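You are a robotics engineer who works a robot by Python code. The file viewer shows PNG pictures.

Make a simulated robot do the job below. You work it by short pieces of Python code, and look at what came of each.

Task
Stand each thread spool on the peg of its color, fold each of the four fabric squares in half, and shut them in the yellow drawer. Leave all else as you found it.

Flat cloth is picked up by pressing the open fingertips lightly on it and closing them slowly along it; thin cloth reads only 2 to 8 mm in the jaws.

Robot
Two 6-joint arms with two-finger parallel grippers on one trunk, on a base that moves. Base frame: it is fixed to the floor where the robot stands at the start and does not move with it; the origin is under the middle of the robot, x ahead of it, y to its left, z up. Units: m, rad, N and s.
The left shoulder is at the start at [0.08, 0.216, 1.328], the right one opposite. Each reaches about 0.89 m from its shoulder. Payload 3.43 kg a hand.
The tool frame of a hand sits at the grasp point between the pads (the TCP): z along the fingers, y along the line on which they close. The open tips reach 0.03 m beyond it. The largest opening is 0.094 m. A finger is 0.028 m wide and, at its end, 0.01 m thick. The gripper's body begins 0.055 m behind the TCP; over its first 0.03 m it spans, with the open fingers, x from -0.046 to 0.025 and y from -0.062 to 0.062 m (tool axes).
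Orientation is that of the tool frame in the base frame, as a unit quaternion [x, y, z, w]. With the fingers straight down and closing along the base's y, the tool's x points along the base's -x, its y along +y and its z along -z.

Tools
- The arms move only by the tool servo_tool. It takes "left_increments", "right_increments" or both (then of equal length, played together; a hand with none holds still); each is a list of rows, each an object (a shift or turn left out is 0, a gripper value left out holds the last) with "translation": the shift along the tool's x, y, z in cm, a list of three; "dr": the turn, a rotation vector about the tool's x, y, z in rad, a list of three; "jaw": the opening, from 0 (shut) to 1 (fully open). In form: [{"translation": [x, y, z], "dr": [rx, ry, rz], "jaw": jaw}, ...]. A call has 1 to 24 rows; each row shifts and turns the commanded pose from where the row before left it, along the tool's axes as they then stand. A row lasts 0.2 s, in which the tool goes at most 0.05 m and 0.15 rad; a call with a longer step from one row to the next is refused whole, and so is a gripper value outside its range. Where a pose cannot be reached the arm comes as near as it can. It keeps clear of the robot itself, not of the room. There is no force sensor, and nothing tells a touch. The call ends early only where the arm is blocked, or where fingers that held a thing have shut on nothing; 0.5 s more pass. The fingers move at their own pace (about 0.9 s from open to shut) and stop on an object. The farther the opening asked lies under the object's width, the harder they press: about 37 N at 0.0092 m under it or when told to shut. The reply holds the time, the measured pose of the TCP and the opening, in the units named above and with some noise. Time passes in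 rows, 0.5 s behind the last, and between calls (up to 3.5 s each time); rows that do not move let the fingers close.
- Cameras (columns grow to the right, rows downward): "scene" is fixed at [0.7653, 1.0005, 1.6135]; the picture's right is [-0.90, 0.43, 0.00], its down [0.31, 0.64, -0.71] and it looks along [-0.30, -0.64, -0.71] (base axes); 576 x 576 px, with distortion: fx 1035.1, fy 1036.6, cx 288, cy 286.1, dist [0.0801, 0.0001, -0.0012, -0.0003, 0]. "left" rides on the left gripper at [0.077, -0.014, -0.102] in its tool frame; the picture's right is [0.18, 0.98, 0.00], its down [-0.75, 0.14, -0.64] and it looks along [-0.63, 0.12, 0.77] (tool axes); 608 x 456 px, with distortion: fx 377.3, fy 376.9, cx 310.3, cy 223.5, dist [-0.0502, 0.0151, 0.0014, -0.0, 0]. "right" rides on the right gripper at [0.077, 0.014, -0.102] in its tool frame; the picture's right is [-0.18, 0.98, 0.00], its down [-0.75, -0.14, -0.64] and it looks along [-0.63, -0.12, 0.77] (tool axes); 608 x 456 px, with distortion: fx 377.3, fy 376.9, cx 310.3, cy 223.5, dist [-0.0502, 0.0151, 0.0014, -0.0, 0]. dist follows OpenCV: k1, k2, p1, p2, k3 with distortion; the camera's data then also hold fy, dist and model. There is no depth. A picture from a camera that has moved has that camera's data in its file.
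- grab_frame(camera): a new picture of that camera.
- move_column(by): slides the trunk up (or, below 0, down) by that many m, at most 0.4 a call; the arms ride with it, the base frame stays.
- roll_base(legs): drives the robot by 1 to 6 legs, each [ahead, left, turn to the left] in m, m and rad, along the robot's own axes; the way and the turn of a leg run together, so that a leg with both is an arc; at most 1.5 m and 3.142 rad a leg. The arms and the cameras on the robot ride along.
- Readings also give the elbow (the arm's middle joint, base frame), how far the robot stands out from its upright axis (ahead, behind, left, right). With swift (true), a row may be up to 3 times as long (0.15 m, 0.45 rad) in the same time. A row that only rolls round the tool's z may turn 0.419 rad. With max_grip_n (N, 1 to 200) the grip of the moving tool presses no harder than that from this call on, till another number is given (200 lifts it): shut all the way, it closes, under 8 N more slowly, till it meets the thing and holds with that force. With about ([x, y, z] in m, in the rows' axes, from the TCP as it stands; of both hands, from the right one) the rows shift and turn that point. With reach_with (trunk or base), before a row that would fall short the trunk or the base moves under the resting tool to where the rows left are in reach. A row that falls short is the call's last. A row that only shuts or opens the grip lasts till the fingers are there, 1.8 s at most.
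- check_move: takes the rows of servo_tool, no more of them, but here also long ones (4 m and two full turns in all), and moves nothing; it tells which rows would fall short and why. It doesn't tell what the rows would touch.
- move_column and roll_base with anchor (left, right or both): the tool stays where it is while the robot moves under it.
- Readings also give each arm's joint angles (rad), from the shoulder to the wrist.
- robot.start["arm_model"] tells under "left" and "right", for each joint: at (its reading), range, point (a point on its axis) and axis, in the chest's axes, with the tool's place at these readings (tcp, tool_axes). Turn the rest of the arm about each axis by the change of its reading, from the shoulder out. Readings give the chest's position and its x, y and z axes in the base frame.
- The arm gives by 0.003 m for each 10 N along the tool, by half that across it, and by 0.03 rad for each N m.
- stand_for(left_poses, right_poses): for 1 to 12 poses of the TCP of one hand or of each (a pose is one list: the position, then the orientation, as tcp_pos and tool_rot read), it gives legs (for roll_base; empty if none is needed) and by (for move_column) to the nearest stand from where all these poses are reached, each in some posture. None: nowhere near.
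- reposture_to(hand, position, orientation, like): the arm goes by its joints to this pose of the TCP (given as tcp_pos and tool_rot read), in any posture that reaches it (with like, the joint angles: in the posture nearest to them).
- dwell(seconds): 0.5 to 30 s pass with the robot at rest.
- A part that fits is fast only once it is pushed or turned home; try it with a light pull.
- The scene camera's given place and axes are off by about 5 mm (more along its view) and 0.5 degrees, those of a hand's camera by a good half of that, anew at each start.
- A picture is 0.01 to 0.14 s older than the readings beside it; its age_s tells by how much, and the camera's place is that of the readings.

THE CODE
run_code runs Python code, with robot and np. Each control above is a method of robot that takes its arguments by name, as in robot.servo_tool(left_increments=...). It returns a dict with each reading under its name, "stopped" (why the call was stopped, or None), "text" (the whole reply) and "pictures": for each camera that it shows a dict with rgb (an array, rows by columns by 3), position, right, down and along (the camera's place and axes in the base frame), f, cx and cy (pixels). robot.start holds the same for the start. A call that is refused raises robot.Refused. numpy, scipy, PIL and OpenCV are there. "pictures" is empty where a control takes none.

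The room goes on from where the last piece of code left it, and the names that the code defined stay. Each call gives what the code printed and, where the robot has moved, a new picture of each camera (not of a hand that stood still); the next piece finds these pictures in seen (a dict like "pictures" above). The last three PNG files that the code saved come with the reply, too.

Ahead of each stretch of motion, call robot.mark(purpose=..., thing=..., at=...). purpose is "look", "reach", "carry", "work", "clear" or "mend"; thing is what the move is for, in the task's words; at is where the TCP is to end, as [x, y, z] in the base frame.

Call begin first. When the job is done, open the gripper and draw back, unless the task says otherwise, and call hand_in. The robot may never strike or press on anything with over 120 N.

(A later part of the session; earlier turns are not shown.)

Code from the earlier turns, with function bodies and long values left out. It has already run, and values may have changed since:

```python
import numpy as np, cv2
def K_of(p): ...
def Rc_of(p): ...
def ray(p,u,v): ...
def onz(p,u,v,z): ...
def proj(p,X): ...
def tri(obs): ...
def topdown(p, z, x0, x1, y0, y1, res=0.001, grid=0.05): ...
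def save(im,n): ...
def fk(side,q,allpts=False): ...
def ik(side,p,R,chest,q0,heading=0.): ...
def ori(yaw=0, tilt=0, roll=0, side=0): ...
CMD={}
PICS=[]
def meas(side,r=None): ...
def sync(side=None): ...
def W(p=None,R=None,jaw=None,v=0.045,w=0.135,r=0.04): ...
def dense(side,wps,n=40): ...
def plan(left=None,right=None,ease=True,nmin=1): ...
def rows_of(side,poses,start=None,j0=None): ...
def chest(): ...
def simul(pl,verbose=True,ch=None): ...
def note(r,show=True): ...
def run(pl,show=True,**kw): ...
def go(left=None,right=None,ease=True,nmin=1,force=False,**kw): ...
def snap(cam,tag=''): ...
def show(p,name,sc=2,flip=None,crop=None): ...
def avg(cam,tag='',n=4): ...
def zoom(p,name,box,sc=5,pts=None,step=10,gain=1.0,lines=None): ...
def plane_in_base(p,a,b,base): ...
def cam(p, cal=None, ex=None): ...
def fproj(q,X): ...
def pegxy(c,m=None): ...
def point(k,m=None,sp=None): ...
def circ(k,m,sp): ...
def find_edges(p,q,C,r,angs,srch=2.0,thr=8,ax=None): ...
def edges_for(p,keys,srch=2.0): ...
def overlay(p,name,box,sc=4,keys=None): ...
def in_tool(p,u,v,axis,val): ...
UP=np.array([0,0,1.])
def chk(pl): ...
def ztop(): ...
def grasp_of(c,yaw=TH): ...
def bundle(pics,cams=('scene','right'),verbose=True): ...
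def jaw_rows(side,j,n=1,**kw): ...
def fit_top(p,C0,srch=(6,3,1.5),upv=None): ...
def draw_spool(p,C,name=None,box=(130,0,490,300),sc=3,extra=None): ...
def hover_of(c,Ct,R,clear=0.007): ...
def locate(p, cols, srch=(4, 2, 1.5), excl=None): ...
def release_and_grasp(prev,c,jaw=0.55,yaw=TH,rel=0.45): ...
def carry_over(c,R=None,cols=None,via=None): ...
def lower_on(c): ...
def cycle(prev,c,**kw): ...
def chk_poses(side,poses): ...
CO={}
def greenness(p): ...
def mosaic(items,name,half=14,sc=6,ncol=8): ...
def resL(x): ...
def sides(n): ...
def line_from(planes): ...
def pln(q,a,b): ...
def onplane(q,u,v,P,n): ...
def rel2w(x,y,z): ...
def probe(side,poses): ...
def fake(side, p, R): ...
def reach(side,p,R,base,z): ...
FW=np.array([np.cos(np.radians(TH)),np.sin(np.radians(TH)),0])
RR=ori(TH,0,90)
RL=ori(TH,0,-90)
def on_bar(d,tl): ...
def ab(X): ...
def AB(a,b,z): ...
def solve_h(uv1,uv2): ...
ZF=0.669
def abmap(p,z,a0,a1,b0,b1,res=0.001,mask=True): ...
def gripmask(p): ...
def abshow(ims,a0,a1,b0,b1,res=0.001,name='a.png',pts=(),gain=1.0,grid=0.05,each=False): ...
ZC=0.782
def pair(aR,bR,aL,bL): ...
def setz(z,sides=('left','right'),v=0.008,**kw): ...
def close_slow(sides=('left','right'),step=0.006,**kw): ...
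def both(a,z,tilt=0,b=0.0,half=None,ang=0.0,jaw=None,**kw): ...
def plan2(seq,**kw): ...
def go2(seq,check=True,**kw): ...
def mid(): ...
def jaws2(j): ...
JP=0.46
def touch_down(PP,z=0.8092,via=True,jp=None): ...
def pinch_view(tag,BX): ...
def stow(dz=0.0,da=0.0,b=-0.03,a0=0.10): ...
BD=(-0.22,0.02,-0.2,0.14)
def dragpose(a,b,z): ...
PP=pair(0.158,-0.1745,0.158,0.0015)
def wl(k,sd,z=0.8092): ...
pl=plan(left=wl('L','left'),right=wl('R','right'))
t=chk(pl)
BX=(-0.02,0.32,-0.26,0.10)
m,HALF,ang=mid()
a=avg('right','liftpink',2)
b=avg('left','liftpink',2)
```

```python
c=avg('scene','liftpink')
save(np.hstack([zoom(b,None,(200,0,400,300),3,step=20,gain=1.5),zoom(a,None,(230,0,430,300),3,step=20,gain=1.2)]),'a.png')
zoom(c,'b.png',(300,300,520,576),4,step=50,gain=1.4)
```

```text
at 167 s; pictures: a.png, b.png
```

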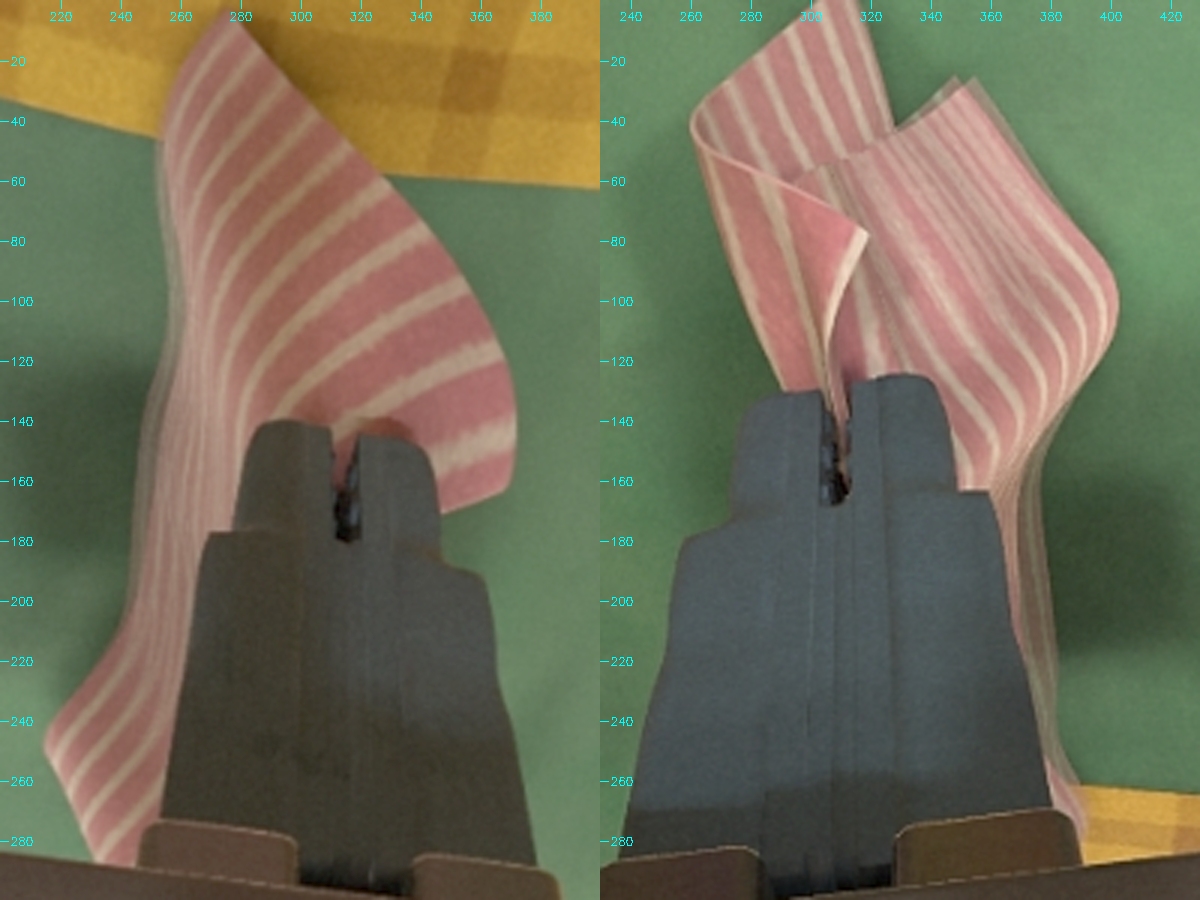

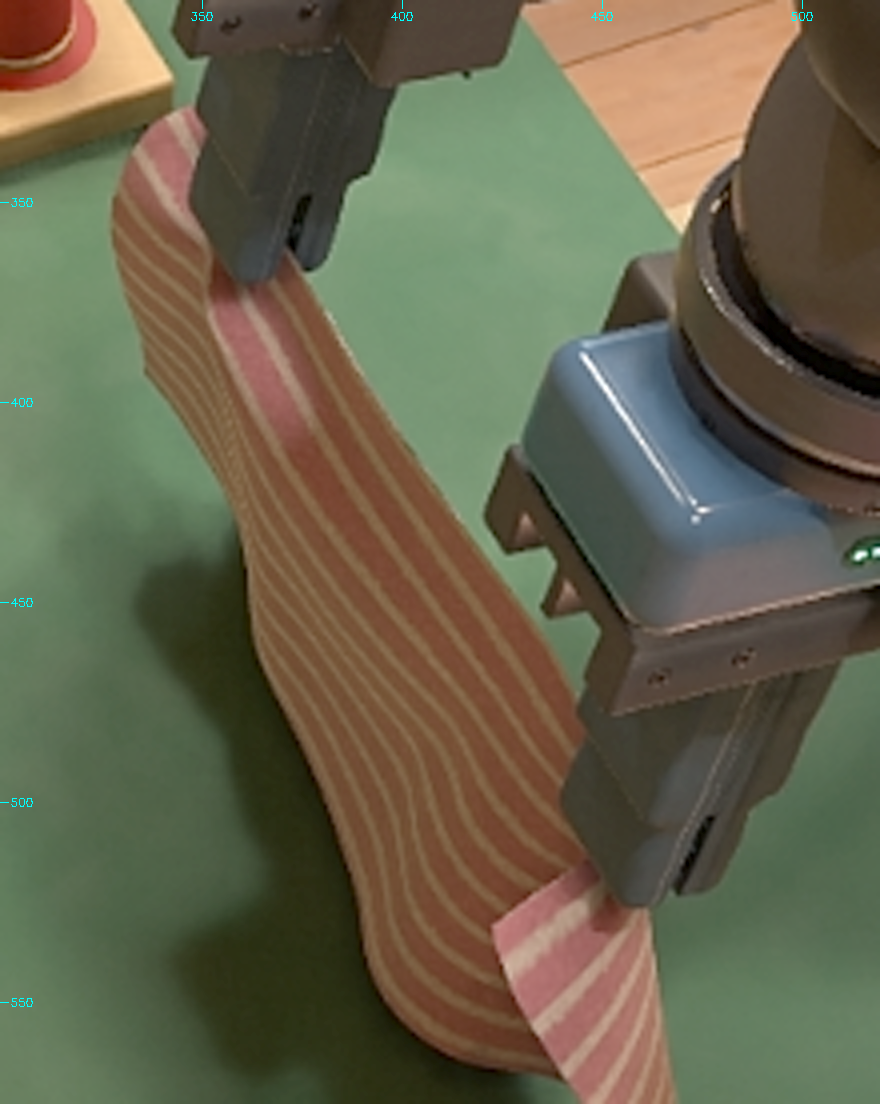

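```python
robot.mark(purpose='carry',thing='folded pink fabric square to the yellow drawer',at=AB(-0.157,-0.12,0.728).tolist())
go2([both(0.10,0.918,9,-0.035,v=0.025),both(0.0,0.872,6,-0.035,v=0.025)])
a=avg('right','trailpink',2);b=avg('left','trailpink',2);c=avg('scene','trailpink',2)
save(np.hstack([zoom(b,None,(260,0,480,300),3,step=20,gain=1.5),zoom(a,None,(160,0,400,300),3,step=20,gain=1.2)]),'a.png')
zoom(c,'b.png',(380,300,576,576),3,step=50,gain=1.4)
```

```text
left t 169.0 tcp [0.2933 0.6488 0.8723] off mm [ 0.6 -0.1  0.3] rot off [-0.001  0.004  0.001] gap 0.0017
right t 169.0 tcp [0.2834 0.4731 0.8709] off mm [ 1.3 -0.1 -1.1] rot off [ 0.003 -0.     0.002] gap 0.002
at 169 s; pictures: scene, right, left, a.png, b.png
```

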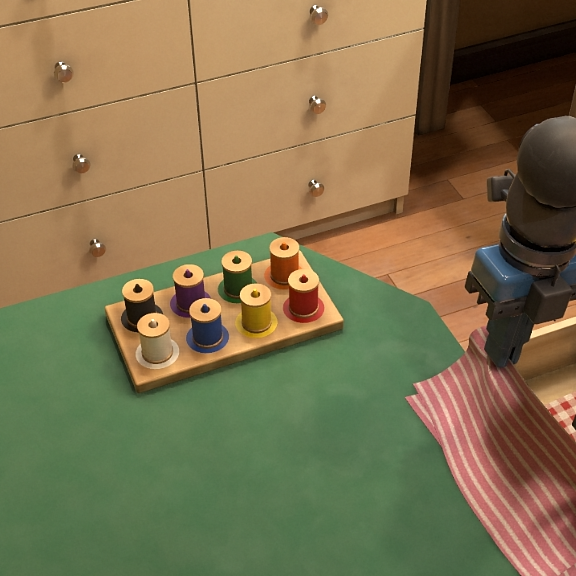

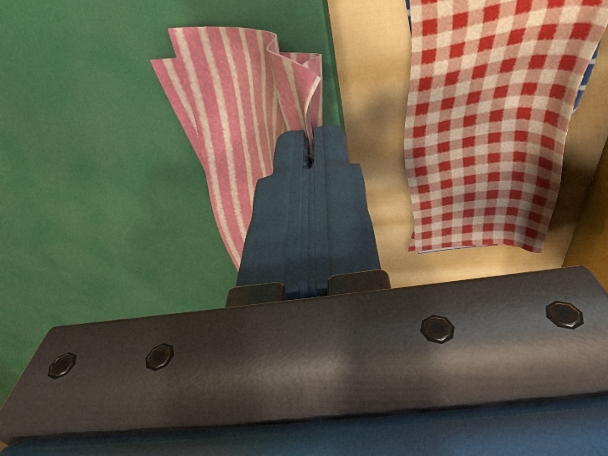

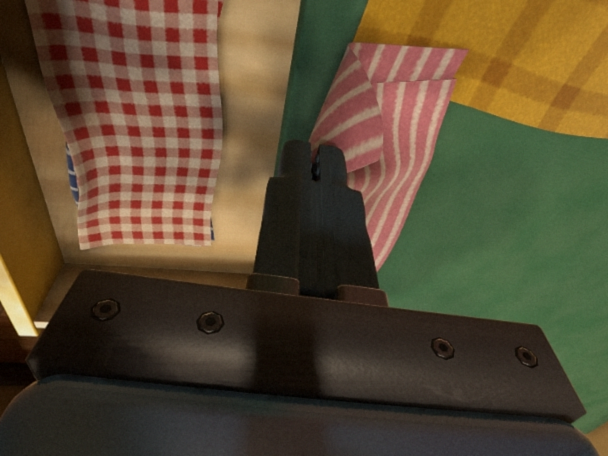

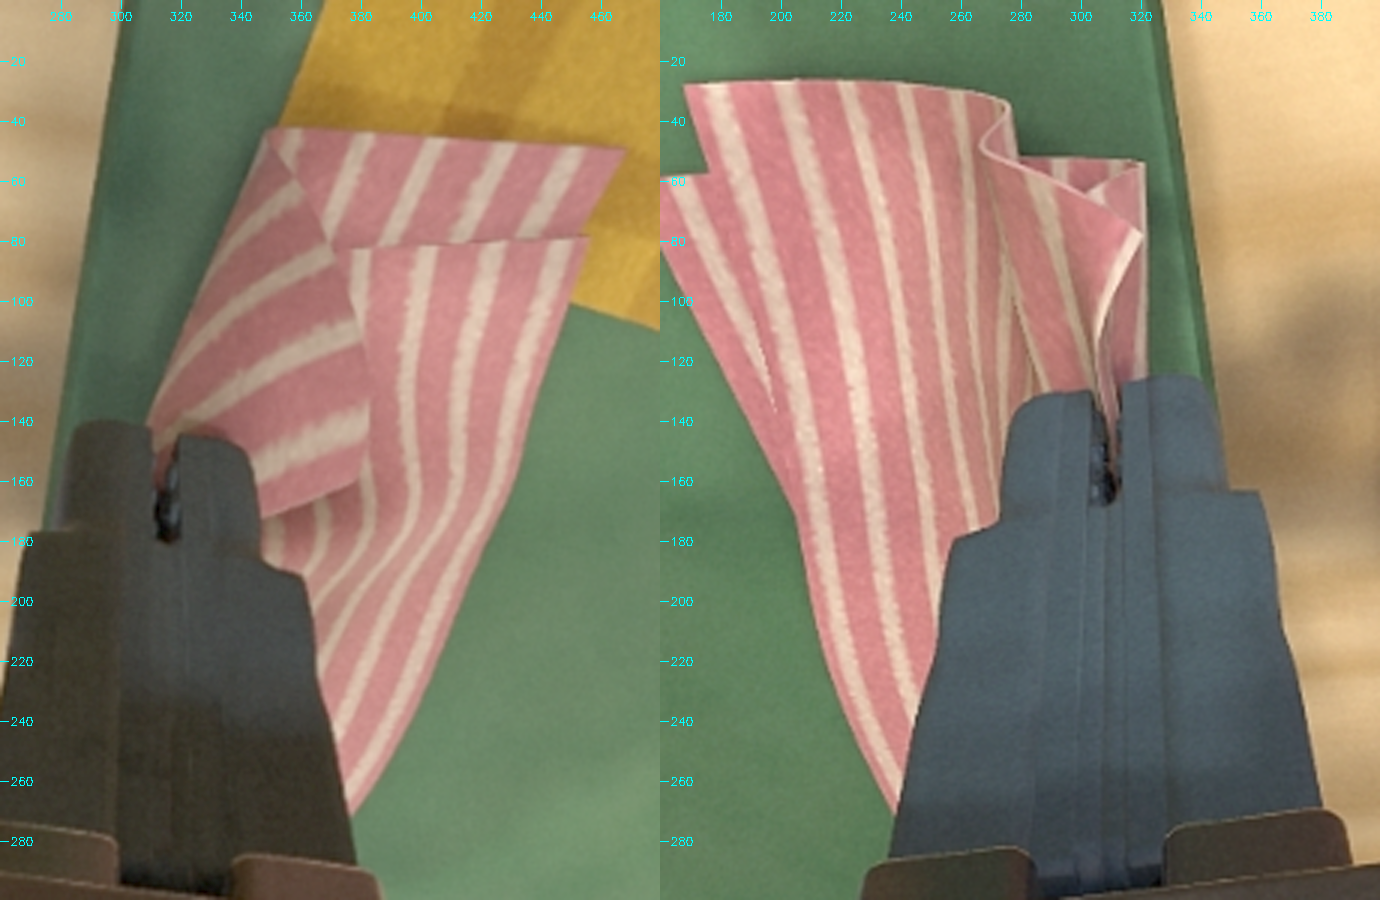

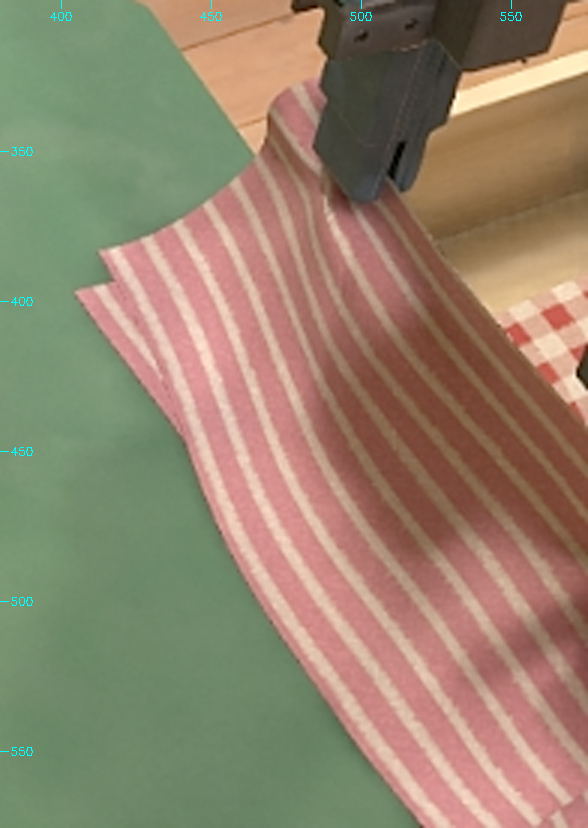

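```python
ga=[p for p in PICS if p['tag']=='afterging' and p['cam']=='right'][0];gb=[p for p in PICS if p['tag']=='afterging' and p['cam']=='left'][0]
for uvs in[((244,34),(394.5,261)),((415.5,57),(276,267))]:
    X,e=tri([(cam(gb),*uvs[0]),(cam(ga),*uvs[1])]);print(ab(X),e)
b_=-0.033;dz=0.008
go2([both(-0.058,0.842,5,b_,v=0.025),both(-0.10,0.788+dz,4,b_,v=0.022),both(-0.118,0.767+dz,3,b_,v=0.014),both(-0.143,0.737+dz,3,b_,v=0.015),both(-0.157,0.719+dz,3,b_,v=0.015)])
a0=avg('right','downpink',2);b0=avg('left','downpink',2)
abshow([abmap(p,ZF+0.012,*BD,res=0.0005) for p in(b0,a0)],*BD,res=0.0005,gain=1.3,each=True)
```

```text
[-0.1666  0.0909  0.6924] [0.0008, 0.0008]
[-0.0414  0.0946  0.6765] [0.0006, 0.0006]
left t 172.2 tcp [0.1358 0.6598 0.7288] off mm [-0.3 -0.5  1.8] rot off [-0.005  0.003  0.001] gap 0.0017
right t 172.2 tcp [0.1263 0.4844 0.7261] off mm [ 0.8 -0.3 -0.9] rot off [ 0.003 -0.003  0.005] gap 0.002
at 172 s; pictures: scene, right, left, a.png
```

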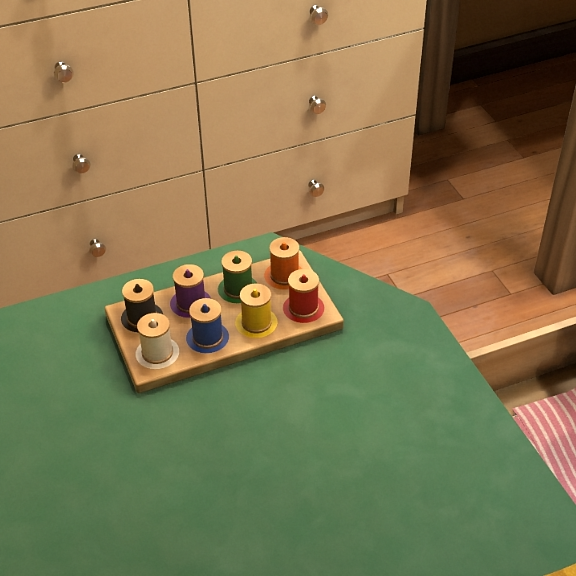

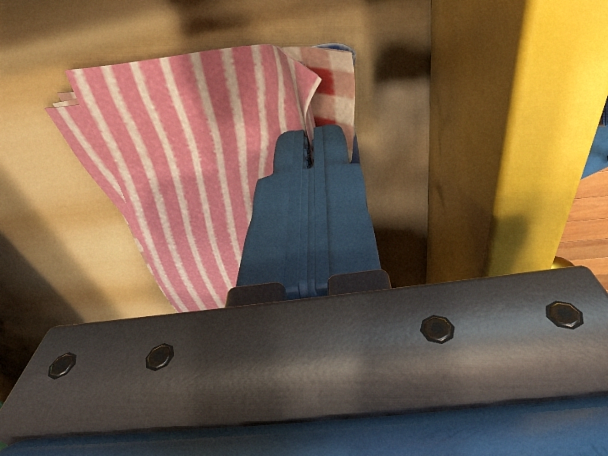

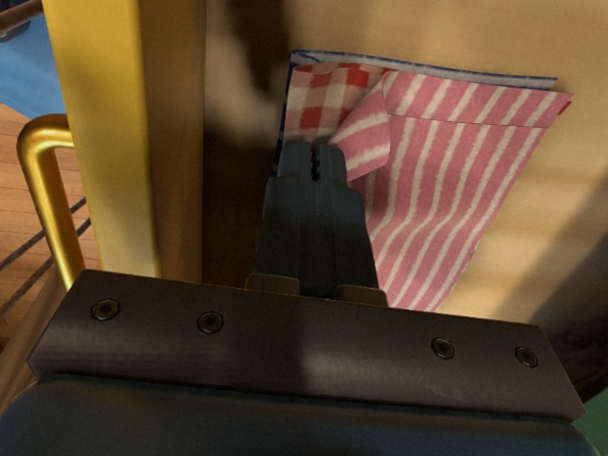

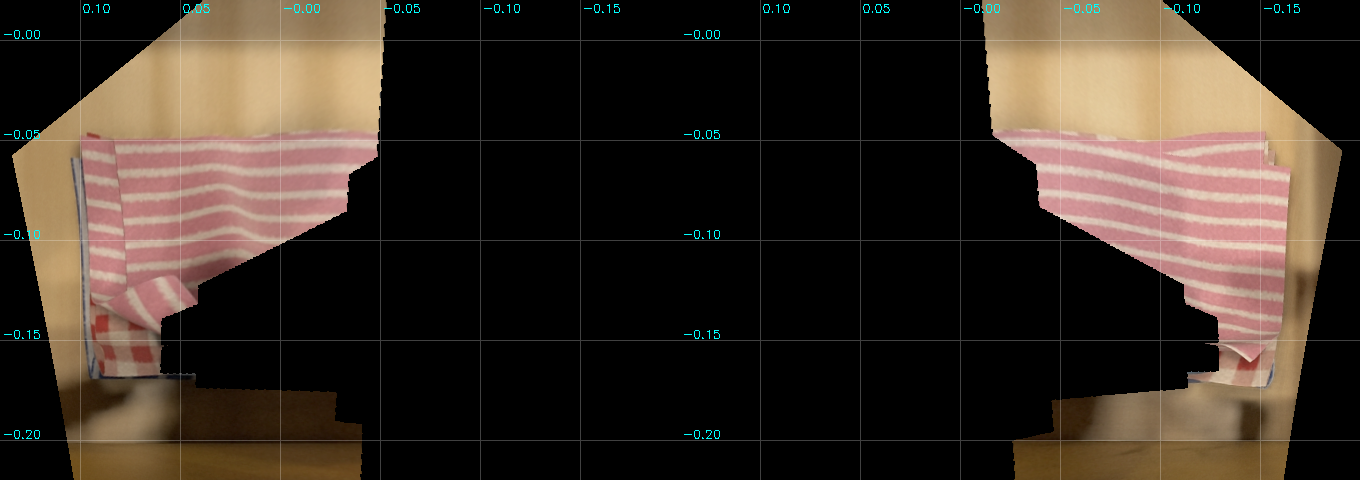

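```python
robot.mark(purpose='clear',thing='folded pink fabric square',at=AB(-0.165,-0.12,0.735).tolist())
jaws2(0.21)
go2([both(-0.167,0.735,2,b_,v=0.01)])
a=avg('right','openpink',2);b=avg('left','openpink',2)
save(np.hstack([zoom(b,None,(240,30,520,300),3,step=20,gain=1.6),zoom(a,None,(160,30,400,300),3,step=20,gain=1.3)]),'a.png')
```

```text
gaps 0.0197 0.02
left t 174.2 tcp [0.1263 0.6606 0.736 ] off mm [ 0.2 -0.3  1. ] rot off [ 0.002 -0.003  0.001] gap 0.0197
right t 174.2 tcp [0.1165 0.4849 0.7345] off mm [ 1.  -0.4 -0.5] rot off [ 0.004 -0.002  0.002] gap 0.02
at 174 s; pictures: scene, right, left, a.png
```

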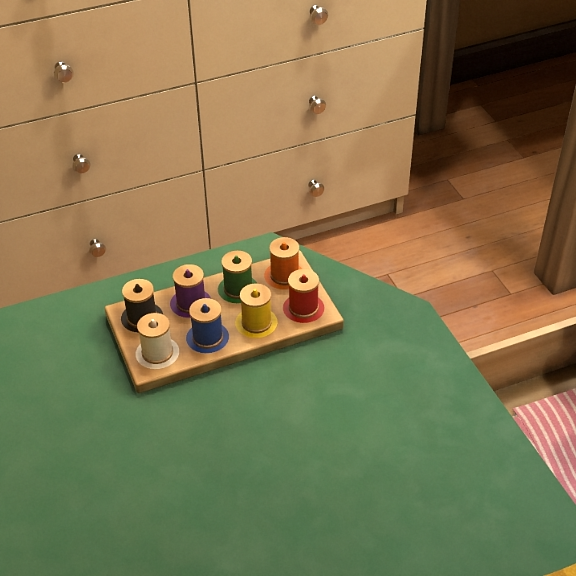

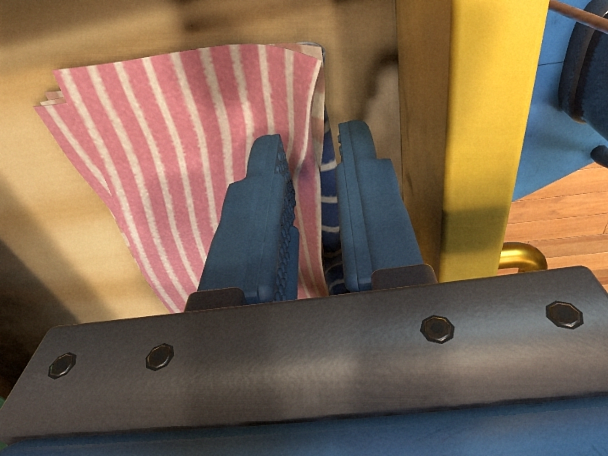

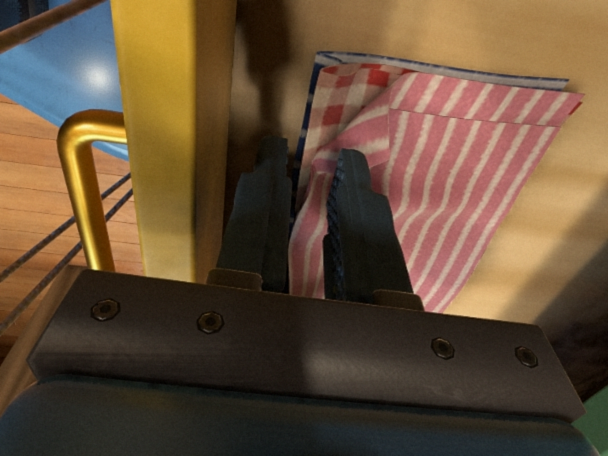

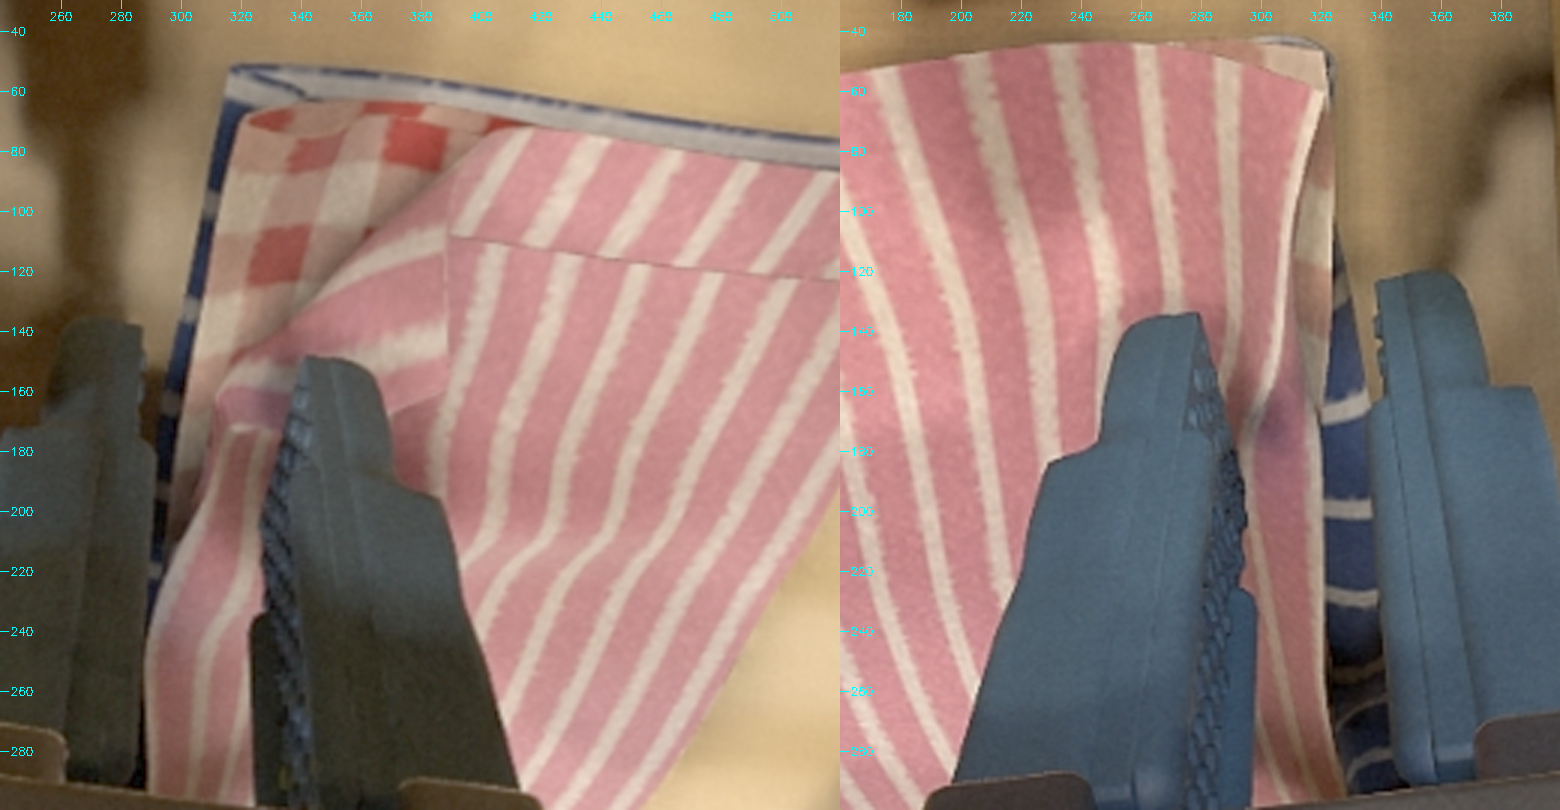

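```python
robot.mark(purpose='mend',thing='turned-over corner of the pink fabric square',at=AB(-0.13,0.05,0.79).tolist())
pl=plan(left=[W(AB(-0.167,0.055,0.765),RL,0.21,v=0.03,r=0.015),W(AB(-0.135,0.05,0.79),RL,0.6,v=0.03)],right=[W(AB(-0.167,-0.121,0.775),RR,0.21,v=0.035,r=0.02),W(AB(-0.125,-0.115,0.865),RR,0.6,v=0.04)])
assert simul(pl);t=chk(pl);assert 'every row' in t,t
run(pl)
a=avg('right','earpink');b=avg('left','earpink')
abshow([abmap(p,ZF+0.018,*BD,res=0.0005) for p in(b,a)],*BD,res=0.0005,gain=1.3,each=True)
save(np.hstack([zoom(b,None,(220,0,420,200),4,step=20,gain=1.6),zoom(a,None,(250,170,420,290),int(4),step=20,gain=1.2).repeat(1,0)[:800].copy() if False else cv2.copyMakeBorder(zoom(a,None,(270,190,420,290),5,step=20,gain=1.2),0,300,0,0,cv2.BORDER_CONSTANT)]),'b.png')
```

```text
left rows 5 err 0.0000 margin 0.337 jump 0.08 q [-0.72 -0.19  0.    1.86  0.   -1.67 -0.84]
right rows 5 err 0.0000 margin 0.119 jump 0.13 q [-0.33 -0.3   0.    2.19 -0.   -1.89 -1.25]
left t 175.5 tcp [0.1586 0.6539 0.791 ] off mm [ 0.8 -0.1  1. ] rot off [-0.003  0.003  0.001] gap 0.0568
right t 175.5 tcp [0.1585 0.4876 0.8643] off mm [ 0.7 -1.1 -0.7] rot off [ 0.004 -0.004  0.002] gap 0.0568
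at 176 s; pictures: scene, right, left, a.png, b.png
```

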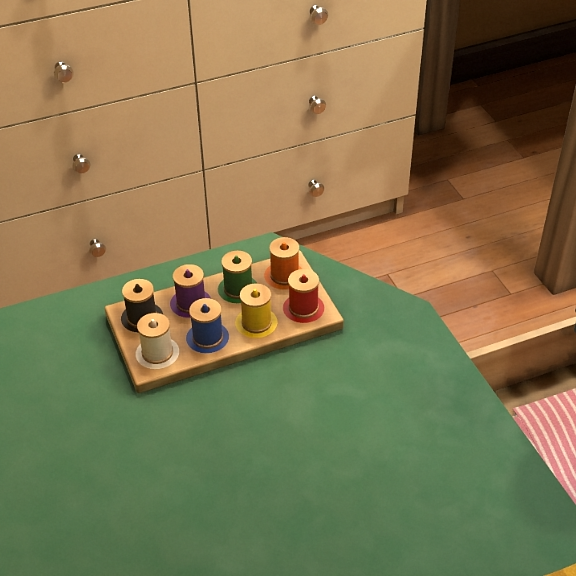

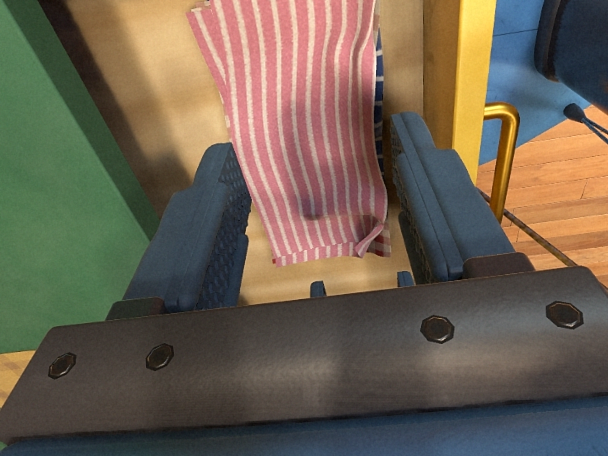

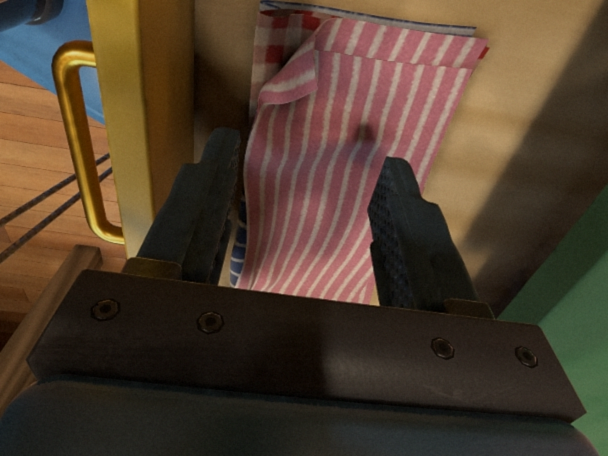

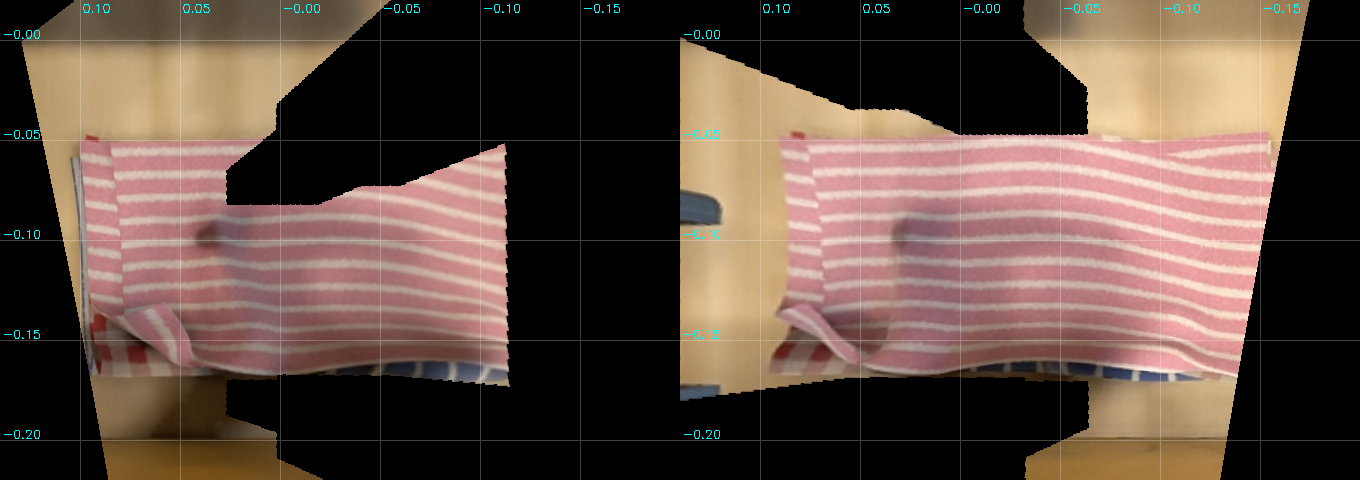

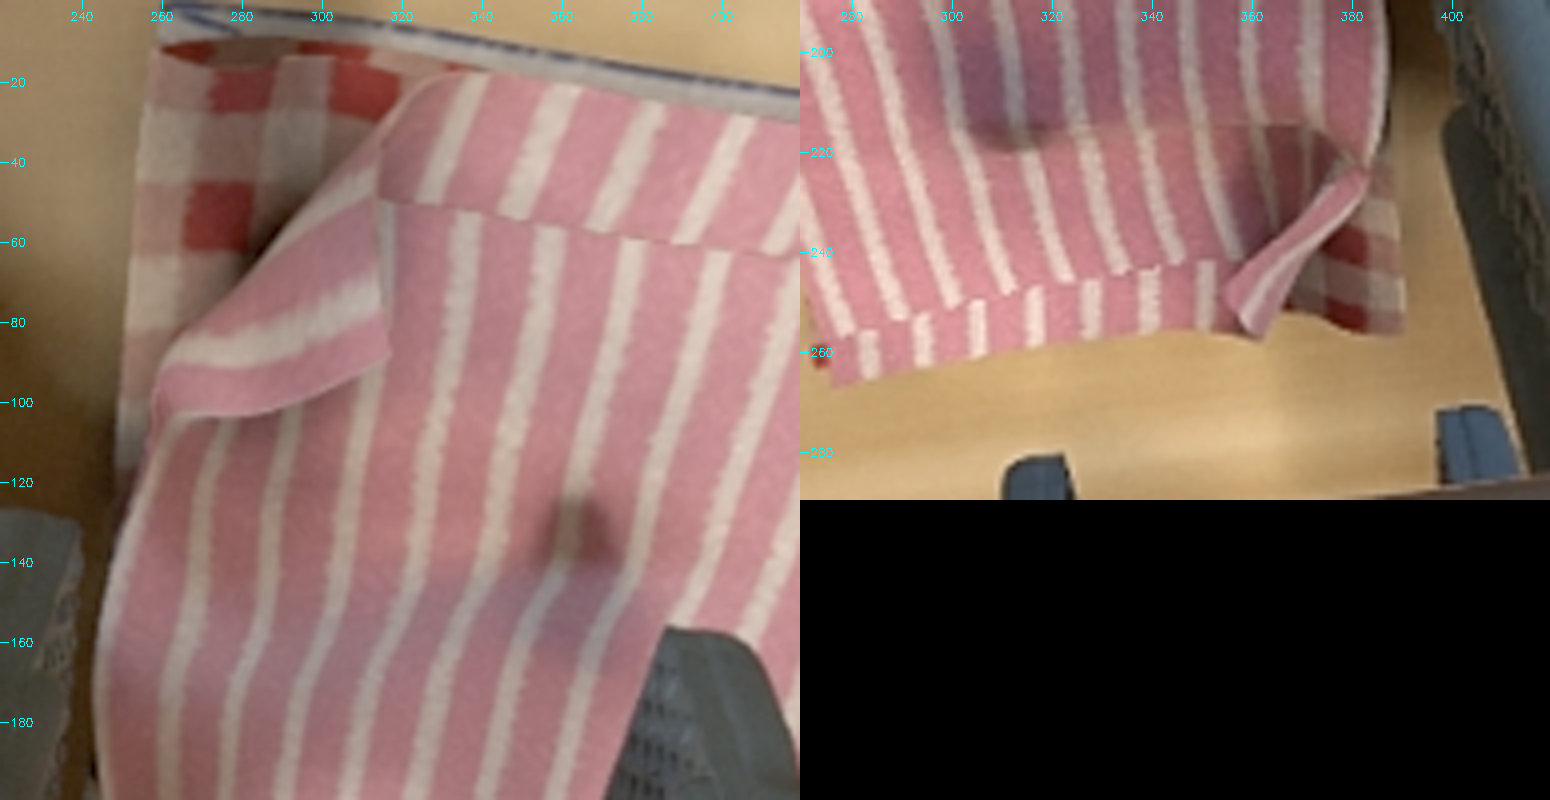

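```python
for nm,ul,ur in[('tip',(317,88),(361,257)),('hinge in',(259,103),(383,223)),('top layer edge',(316,50),(358,241)),('top edge mid',(371,57),(324,246)),('ging corner',(260,12),(390,256)),('pink free corner',(486,40),(276,267))]:
    X,e=tri([(cam(b),*ul),(cam(a),*ur)]);print(nm,ab(X),e)
```

```text
tip [-0.1352  0.0668  0.7115] [0.0018, 0.0018]
hinge in [-0.1615  0.0456  0.6918] [0.0002, 0.0002]
top layer edge [-0.1357  0.0759  0.6794] [0.0004, 0.0004]
top edge mid [-0.1028  0.0777  0.6778] [0.0019, 0.0019]
ging corner [-0.1661  0.0912  0.691 ] [0.0002, 0.0002]
pink free corner [-0.0457  0.099   0.6786] [0.0008, 0.0008]
at 176 s; pictures: none, as the robot has not moved
```

```python
robot.mark(purpose='mend',thing='turned-over corner of the pink fabric square',at=AB(-0.163,0.097,0.733).tolist())
pl=plan(left=[W(AB(-0.106,0.04,0.765),RL,0.03,v=0.012,r=0.01),W(AB(-0.106,0.04,0.727),RL,0.03,v=0.015,r=0.008),W(AB(-0.14,0.07,0.727),v=0.012),W(AB(-0.163,0.097,0.733),v=0.012,r=0.005),W(AB(-0.163,0.10,0.77),v=0.025,r=0.015),W(AB(-0.125,0.085,0.865),RL,0.46,v=0.04)])
assert simul(pl);t=chk(pl);assert 'every row' in t,t
run(pl)
a=avg('right','fixpink');b=avg('left','fixpink')
abshow([abmap(p,ZF+0.014,*BD,res=0.0005) for p in(b,a)],*BD,res=0.0005,gain=1.3,each=True)
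```

```text
left rows 18 err 0.0000 margin 0.103 jump 0.12 q [-0.6  -0.21  0.    2.12  0.   -1.9  -0.96]
left t 179.5 tcp [0.1702 0.6889 0.8662] off mm [0.4 0.5 1.2] rot off [ 0.003  0.006 -0.001] gap 0.0438
at 180 s; pictures: scene, left, a.png
```

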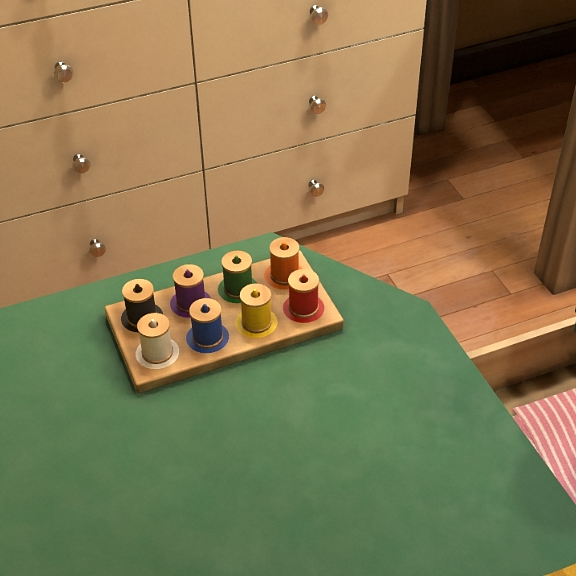

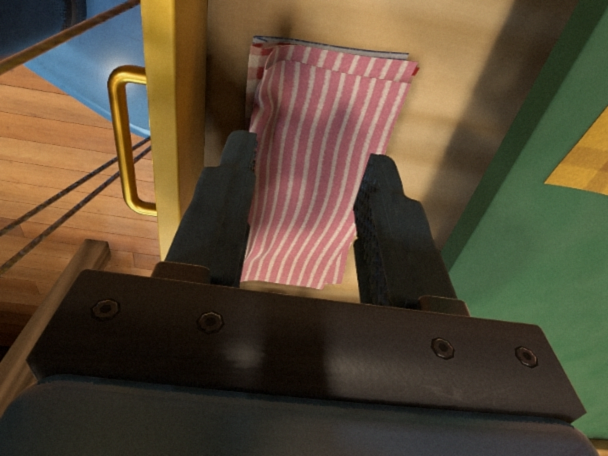

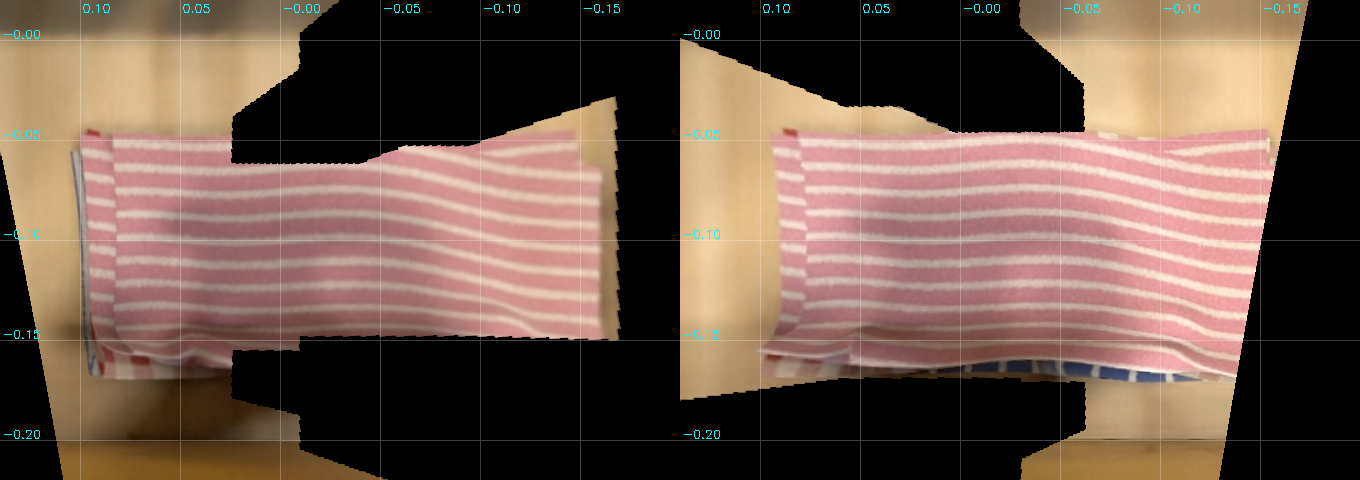

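```python
lp=[p for p in PICS if p['tag']=='liftpink' and p['cam']=='left'][0];dl=[p for p in PICS if p['tag']=='dragged' and p['cam']=='left'][0]
tp=[p for p in PICS if p['tag']=='trailpink' and p['cam']=='left'][0]
print('nr',ab(onz(cam(lp),38.5,4,ZC)),ab(onz(cam(b),545,183,ZC)),'fr',ab(onz(cam(lp),446,69,ZC)))
print({k:ab(CO[k])[:2] for k in CO if k.startswith('yel')})
BX=(-0.02,0.32,0.02,0.40)
abshow([abmap(p,ZC,*BX,res=0.0005) for p in(b,lp,dl)],*BX,res=0.0005,gain=1.2,grid=0.025)
```

```text
nr [0.0226 0.0719 0.782 ] [0.0227 0.0718 0.782 ] fr [0.2795 0.0685 0.782 ]
{'yel_nr': array([0.2956, 0.0719]), 'yel_nl': array([0.3026, 0.3246]), 'yel_fr': array([0.5526, 0.0604]), 'yel_fl': array([0.56  , 0.3141])}
at 180 s; pictures: a.png
```

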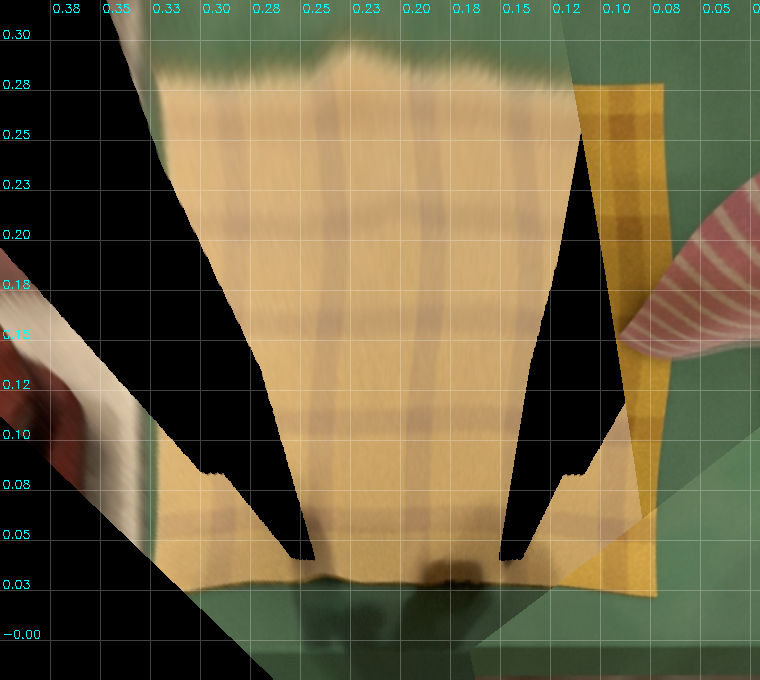

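```python
PP=pair(0.152,0.097,0.1545,0.293)
robot.mark(purpose='reach',thing='yellow plaid fabric square',at=(PP['R']+0.811*UP).tolist())
pl=plan(left=[W(PP['L']+0.872*UP-0.03*FW,PP['RL'],JP,r=0.03),W(PP['L']+0.845*UP,v=0.03)],right=[W(PP['R']+0.872*UP-0.03*FW,PP['RR'],JP,r=0.03),W(PP['R']+0.845*UP,v=0.03)])
assert simul(pl);t=chk(pl);assert 'every row' in t,t
run(pl)
a=avg('right','preyel',3);b=avg('left','preyel',3)
abshow([abmap(p,ZC,*BX,res=0.0005) for p in(b,a)],*BX,res=0.0005,gain=1.3,each=True,grid=0.025,pts=[ab(meas('left')[0])[:2],ab(meas('right')[0])[:2]])
def edge_a(p,b_,a0,a1):
    im=abmap(p,ZC,a0,a1,b_-0.002,b_+0.002,res=0.0004).astype(float).mean(1);g=(im[:,0]-im[:,1])/(im.sum(1)+1);ok=im.min(1)>1
    d=np.abs(np.convolve(g,[1,1,0,-1,-1],'same'));d[~(np.convolve(ok,np.ones(7),'same')>6.5)]=0;i=np.argmax(d);return round(a1-i*0.0004,4),round(d[i],2)
for p,bs in((b,(0.29,0.27,0.25,0.22)),(a,(0.10,0.12,0.14,0.17))):
    print(p['cam'],[(b_,edge_a(p,b_,0.01,0.045),edge_a(p,b_,0.26,0.30)) for b_ in bs])
```

```text
left rows 10 err 0.0000 margin 0.089 jump 0.15 q [ 0.12  0.43  0.    1.26  0.   -1.69 -1.69]
right rows 10 err 0.0000 margin 0.092 jump 0.23 q [-0.53  0.73  0.    0.75 -0.   -1.48 -1.04]
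left t 182.0 tcp [0.4621 0.8787 0.8453] off mm [ 0.7 -0.5  0.3] rot off [-0.003  0.003  0.001] gap 0.0438
right t 182.0 tcp [0.4477 0.6837 0.8445] off mm [ 0.6  0.  -0.5] rot off [ 0.     0.003 -0.002] gap 0.0438
left [(0.29, (np.float64(0.0294), np.float64(0.31)), (np.float64(0.28), np.float64(0.27))), (0.27, (np.float64(0.0306), np.float64(0.31)), (np.float64(0.2808), np.float64(0.27))), (0.25, (np.float64(0.0306), np.float64(0.32)), (np.float64(0.2824), np.float64(0.27))), (0.22, (np.float64(0.0294), np.float64(0.29)), (np.float64(0.2868), np.float64(0.22)))]
right [(0.1, (np.float64(0.027), np.float64(0.2)), (np.float64(0.278), np.float64(0.28))), (0.12, (np.float64(0.0294), np.float64(0.3)), (np.float64(0.2784), np.float64(0.26))), (0.14, (np.float64(0.031), np.float64(0.31)), (np.float64(0.2808), np.float64(0.29))), (0.17, (np.float64(0.0306), np.float64(0.29)), (np.float64(0.2852), np.float64(0.24)))]
at 182 s; pictures: scene, right, left, a.png
```

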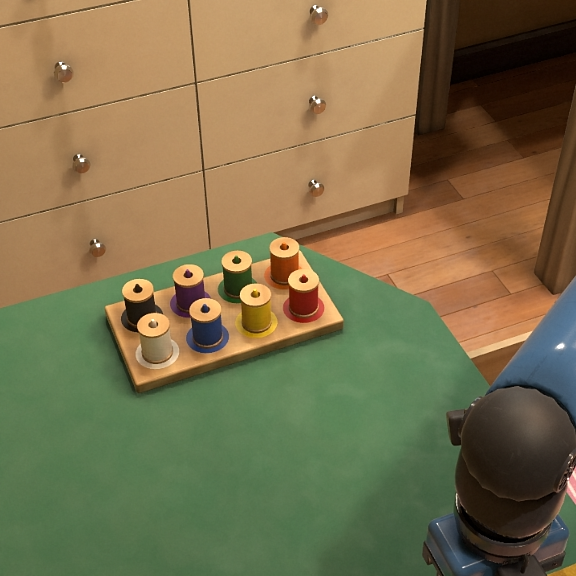

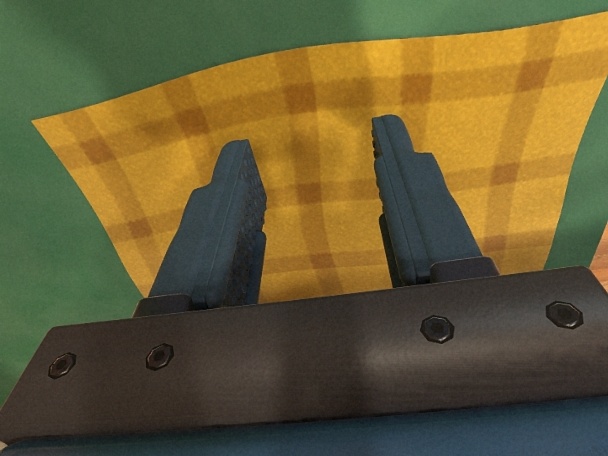

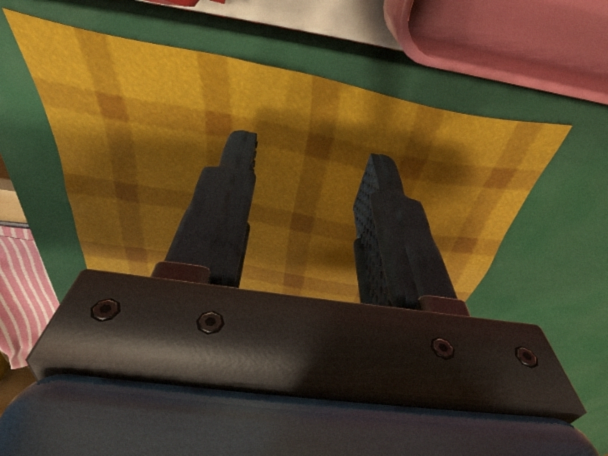

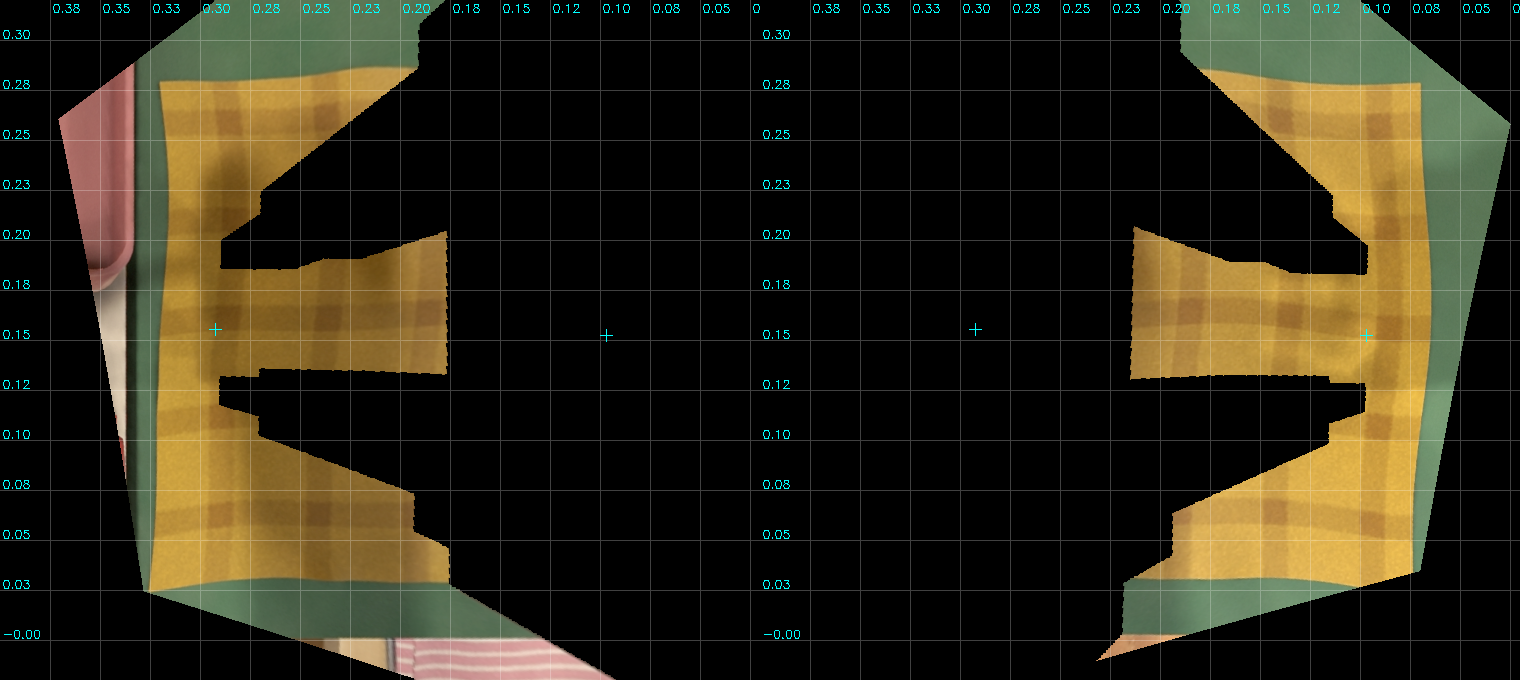

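```python
PP=pair(0.1518,0.094,0.1542,0.290)
wl=lambda k:[W(PP[k]+0.818*UP,PP['R'+k],JP,v=0.025,r=0),W(PP[k]+0.8092*UP,v=0.008)]
pl=plan(left=wl('L'),right=wl('R'));assert simul(pl,False);run(pl)
assert all(0.0008<(meas(sd)[0]-CMD[sd][0])[2]<0.004 for sd in('left','right'))
robot.mark(purpose='work',thing='yellow plaid fabric square: pinch its middle line',at=(PP['R']+0.811*UP).tolist())
r=close_slow(step=0.007,max_grip_n=20)
pinch_view('pinchyel',BX)
```

```text
left t 183.3 tcp [0.4613 0.8757 0.8111] off mm [ 0.4 -0.5  1.9] rot off [-0.003  0.     0.003] gap 0.0435
right t 183.3 tcp [0.448  0.6811 0.8115] off mm [1.3 0.4 2.3] rot off [-0.001 -0.001 -0.003] gap 0.0438
left gap 0.002 off [ 0.4 -0.4  1.9] t 192.3
right gap 0.002 off [2.4 0.9 2.8] t 192.3
at 192 s; pictures: scene, right, left, a.png, b.png
```

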